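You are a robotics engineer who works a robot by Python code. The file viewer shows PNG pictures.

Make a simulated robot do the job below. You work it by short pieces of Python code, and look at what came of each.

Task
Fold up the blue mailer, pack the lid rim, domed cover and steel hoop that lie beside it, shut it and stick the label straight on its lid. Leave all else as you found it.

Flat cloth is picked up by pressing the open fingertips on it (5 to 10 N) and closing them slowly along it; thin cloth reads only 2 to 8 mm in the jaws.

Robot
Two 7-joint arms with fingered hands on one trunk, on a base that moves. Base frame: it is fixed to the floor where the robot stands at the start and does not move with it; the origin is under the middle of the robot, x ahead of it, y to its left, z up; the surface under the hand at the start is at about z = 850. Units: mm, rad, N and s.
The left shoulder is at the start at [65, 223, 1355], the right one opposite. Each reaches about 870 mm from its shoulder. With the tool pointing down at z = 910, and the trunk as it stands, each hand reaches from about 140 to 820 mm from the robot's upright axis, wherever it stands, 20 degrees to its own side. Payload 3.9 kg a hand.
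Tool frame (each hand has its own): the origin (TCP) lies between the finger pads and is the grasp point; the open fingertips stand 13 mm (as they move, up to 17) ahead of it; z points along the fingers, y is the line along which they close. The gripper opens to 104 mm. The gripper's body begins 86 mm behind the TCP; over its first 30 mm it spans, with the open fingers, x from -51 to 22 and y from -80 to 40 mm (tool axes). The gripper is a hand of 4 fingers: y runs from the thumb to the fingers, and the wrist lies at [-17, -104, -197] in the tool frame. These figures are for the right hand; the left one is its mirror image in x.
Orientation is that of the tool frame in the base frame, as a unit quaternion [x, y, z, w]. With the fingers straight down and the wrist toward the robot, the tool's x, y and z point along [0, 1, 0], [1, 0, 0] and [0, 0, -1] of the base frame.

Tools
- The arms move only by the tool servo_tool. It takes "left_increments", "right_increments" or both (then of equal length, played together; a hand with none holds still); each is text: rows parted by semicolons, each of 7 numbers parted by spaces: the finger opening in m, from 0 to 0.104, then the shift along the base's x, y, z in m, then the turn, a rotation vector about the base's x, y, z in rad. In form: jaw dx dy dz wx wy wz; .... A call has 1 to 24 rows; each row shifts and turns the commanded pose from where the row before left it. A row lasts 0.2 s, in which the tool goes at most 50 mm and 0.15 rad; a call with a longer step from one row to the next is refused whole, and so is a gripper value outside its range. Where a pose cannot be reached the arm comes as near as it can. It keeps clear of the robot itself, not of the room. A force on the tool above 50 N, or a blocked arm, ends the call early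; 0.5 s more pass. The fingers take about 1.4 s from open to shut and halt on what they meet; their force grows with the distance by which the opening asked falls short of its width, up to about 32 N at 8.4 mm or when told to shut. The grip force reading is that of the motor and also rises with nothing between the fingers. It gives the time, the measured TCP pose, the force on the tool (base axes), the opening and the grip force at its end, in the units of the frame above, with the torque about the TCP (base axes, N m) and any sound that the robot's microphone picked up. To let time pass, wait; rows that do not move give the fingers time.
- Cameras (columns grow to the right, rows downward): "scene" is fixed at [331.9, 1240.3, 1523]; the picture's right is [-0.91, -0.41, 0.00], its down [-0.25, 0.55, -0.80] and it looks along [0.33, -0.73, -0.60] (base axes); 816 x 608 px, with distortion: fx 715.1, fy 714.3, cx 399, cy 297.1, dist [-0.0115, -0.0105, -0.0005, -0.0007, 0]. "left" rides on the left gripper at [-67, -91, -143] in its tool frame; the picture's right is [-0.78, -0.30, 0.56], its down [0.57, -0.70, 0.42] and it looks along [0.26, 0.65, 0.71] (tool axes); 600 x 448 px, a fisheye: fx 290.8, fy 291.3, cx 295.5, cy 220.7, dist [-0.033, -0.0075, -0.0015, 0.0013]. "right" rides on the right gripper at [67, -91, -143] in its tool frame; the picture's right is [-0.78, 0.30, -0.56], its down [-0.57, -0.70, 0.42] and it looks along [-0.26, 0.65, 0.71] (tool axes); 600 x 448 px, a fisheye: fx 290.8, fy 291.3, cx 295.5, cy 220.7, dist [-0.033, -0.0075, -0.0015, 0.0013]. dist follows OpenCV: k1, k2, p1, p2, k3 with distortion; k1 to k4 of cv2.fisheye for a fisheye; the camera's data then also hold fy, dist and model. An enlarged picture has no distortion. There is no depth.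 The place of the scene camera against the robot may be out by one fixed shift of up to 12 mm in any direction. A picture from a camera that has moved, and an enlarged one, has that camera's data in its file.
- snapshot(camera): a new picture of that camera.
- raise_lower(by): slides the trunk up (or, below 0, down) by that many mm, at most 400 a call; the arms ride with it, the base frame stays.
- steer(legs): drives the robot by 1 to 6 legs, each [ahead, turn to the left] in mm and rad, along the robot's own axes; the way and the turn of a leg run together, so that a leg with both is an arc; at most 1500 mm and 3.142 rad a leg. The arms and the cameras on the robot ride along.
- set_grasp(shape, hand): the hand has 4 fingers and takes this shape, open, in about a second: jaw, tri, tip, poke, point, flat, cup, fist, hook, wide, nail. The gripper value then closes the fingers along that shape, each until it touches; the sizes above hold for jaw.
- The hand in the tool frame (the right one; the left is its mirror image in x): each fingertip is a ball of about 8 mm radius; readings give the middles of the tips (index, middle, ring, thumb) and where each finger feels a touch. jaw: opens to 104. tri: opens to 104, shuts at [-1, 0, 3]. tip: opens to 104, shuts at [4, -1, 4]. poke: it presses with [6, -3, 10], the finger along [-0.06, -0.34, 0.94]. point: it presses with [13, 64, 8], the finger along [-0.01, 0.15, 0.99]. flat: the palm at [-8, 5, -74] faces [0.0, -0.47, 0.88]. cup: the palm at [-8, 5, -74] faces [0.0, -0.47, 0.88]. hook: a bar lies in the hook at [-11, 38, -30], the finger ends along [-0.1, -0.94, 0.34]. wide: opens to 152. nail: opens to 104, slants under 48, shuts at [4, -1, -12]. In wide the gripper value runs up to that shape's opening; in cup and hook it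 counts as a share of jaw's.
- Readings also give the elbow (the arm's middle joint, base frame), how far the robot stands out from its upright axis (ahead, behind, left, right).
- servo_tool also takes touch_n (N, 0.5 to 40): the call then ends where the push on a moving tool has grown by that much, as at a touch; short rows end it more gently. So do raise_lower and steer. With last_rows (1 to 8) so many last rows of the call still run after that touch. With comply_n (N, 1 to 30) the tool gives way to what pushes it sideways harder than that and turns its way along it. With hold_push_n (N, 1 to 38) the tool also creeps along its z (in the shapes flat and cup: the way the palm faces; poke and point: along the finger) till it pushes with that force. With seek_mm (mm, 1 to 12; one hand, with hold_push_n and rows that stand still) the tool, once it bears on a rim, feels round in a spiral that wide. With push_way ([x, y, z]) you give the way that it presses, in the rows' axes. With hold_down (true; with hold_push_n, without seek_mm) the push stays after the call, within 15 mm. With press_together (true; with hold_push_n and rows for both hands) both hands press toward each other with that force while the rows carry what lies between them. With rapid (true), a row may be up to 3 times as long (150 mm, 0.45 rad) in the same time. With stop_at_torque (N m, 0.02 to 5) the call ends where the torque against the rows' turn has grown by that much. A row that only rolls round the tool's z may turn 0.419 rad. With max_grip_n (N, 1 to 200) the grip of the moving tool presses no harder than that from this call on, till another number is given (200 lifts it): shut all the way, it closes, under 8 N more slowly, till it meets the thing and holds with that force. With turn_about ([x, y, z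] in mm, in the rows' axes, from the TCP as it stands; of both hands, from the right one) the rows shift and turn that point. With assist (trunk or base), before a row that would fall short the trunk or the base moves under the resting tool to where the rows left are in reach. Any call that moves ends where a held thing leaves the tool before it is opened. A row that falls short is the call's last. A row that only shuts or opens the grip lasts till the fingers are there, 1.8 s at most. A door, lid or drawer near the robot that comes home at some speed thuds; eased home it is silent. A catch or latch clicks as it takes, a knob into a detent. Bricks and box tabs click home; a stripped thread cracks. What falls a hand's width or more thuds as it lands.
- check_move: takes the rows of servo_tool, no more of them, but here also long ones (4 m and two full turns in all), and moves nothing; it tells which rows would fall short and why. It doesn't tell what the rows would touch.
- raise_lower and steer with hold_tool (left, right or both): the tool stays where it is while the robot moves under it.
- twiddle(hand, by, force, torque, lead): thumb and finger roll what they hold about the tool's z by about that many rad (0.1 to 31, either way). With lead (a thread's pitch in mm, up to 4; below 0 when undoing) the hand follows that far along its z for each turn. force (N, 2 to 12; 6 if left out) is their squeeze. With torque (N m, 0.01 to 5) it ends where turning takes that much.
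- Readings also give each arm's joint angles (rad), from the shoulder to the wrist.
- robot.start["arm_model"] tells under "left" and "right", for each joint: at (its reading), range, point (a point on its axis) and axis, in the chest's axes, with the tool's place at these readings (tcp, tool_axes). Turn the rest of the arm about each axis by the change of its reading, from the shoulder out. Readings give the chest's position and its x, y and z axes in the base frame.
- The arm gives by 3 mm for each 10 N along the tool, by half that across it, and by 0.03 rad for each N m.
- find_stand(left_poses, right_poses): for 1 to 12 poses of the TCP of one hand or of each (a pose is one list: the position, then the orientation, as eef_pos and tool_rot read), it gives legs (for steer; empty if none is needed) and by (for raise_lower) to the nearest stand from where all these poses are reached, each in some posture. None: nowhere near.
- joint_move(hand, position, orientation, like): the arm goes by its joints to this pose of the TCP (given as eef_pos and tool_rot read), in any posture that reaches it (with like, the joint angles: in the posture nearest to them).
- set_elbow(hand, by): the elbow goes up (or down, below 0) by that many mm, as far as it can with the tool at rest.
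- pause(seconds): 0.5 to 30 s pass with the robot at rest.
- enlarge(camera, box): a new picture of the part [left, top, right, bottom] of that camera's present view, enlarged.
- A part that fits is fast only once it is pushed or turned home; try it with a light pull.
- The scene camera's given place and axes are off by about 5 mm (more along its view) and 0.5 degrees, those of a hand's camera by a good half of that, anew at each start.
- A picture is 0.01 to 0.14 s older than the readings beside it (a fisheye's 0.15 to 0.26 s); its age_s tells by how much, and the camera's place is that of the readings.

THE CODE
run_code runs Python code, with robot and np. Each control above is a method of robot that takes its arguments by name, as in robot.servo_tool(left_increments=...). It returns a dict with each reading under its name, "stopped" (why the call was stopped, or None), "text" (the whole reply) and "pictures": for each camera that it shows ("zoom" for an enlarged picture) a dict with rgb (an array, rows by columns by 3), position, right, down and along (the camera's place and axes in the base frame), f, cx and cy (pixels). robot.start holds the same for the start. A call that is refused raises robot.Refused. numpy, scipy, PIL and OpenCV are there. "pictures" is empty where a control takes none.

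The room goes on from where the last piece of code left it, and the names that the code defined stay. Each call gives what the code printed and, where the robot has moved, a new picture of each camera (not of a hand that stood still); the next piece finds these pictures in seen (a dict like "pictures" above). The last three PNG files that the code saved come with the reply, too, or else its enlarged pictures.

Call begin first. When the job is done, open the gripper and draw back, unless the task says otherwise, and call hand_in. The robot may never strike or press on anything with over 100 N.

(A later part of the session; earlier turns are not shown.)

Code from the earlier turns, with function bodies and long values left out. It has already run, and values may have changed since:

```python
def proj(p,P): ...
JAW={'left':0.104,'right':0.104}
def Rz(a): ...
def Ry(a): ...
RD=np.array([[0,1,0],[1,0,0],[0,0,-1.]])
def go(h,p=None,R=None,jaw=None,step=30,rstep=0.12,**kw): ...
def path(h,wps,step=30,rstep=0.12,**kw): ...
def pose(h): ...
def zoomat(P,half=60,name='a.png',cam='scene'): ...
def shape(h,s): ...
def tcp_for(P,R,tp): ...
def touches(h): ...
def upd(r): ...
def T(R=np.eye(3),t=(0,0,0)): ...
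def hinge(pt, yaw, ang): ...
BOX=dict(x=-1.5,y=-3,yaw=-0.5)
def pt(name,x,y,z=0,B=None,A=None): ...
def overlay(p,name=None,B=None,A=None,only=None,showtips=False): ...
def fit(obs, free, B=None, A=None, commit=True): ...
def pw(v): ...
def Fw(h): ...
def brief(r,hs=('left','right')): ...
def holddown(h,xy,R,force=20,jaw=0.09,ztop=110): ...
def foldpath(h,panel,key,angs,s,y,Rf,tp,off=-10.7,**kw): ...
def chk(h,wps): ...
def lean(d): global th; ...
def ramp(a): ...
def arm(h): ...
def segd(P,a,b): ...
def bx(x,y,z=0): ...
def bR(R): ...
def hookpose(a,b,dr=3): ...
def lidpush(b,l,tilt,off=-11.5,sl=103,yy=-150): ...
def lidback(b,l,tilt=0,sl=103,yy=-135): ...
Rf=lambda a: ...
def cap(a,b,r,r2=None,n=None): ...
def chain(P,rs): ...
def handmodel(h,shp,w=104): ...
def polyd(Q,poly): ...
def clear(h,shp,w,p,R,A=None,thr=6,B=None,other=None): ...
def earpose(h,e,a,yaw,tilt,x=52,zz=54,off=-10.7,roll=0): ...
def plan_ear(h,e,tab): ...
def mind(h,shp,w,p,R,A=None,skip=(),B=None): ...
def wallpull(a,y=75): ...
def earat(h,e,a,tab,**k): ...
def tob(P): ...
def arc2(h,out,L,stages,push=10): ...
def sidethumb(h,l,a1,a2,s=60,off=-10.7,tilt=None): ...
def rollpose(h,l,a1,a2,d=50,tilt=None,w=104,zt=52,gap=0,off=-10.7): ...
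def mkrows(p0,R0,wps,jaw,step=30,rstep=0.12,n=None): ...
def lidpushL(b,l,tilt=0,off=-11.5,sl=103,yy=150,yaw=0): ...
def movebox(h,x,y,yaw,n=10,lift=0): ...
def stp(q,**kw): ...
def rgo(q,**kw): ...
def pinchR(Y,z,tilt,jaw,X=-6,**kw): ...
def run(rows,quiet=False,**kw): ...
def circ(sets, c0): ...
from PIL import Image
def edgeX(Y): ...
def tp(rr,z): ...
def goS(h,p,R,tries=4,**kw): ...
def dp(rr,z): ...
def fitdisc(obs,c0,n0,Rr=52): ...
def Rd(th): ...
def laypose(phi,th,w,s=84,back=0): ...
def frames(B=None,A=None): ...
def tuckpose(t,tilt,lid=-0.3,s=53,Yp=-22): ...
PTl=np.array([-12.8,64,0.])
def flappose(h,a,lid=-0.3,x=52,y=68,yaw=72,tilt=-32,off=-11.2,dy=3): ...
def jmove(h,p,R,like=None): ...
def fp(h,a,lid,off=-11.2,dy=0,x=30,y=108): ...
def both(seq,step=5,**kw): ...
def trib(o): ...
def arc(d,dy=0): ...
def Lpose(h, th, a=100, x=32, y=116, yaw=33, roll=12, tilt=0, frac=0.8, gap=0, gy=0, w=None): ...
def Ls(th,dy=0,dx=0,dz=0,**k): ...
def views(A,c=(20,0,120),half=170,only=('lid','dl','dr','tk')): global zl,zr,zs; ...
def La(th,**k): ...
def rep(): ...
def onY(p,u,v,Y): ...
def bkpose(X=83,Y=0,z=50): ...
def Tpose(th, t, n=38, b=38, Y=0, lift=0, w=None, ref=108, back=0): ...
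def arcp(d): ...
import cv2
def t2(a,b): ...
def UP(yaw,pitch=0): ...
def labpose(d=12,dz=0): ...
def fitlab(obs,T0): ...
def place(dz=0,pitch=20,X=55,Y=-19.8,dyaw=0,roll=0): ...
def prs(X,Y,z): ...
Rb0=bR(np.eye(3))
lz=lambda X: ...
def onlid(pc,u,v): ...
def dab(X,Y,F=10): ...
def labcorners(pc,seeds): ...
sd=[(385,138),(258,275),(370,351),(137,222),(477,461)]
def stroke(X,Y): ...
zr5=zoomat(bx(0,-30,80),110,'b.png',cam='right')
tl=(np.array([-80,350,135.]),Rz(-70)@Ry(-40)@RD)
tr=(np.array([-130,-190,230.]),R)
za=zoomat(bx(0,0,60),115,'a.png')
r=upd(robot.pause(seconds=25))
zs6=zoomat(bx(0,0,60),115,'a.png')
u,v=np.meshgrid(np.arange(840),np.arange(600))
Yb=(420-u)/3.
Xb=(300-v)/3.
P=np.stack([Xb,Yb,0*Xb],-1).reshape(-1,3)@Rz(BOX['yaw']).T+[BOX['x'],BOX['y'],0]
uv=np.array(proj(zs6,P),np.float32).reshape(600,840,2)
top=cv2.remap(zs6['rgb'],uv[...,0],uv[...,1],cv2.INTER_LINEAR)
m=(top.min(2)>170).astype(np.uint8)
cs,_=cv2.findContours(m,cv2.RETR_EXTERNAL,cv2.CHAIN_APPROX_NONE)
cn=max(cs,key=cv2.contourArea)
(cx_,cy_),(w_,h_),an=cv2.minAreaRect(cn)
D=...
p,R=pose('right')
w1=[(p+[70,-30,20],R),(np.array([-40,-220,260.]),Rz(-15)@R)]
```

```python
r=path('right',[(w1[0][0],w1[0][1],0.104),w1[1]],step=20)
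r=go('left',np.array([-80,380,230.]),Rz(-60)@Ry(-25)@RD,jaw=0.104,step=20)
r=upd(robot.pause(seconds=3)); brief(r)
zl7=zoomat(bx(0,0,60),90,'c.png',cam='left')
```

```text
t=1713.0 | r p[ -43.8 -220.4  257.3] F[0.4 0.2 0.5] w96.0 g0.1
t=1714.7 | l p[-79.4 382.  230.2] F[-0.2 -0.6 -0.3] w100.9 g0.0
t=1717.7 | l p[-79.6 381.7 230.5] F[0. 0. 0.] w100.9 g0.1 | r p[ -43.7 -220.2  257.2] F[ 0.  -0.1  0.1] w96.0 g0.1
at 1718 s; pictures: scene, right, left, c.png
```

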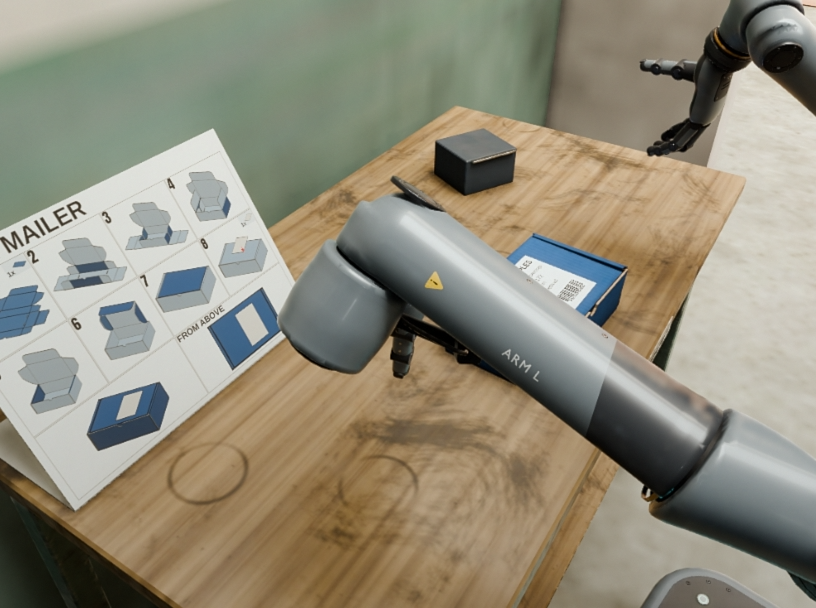

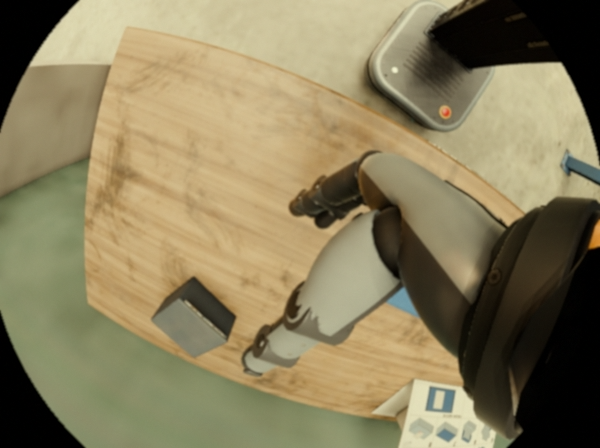

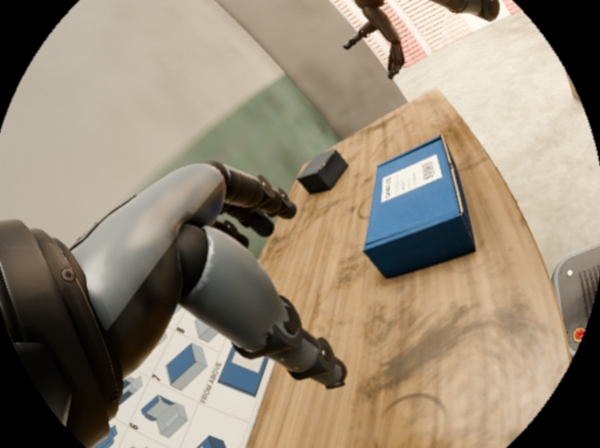

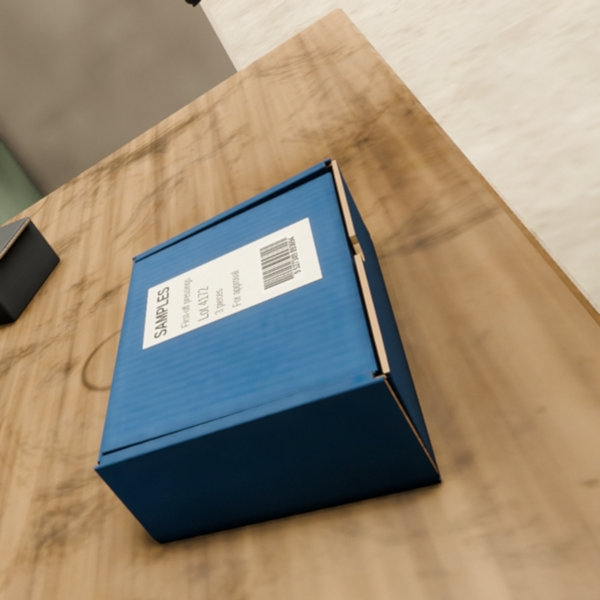

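Request:
hand_in()

```text
Handed in.
```

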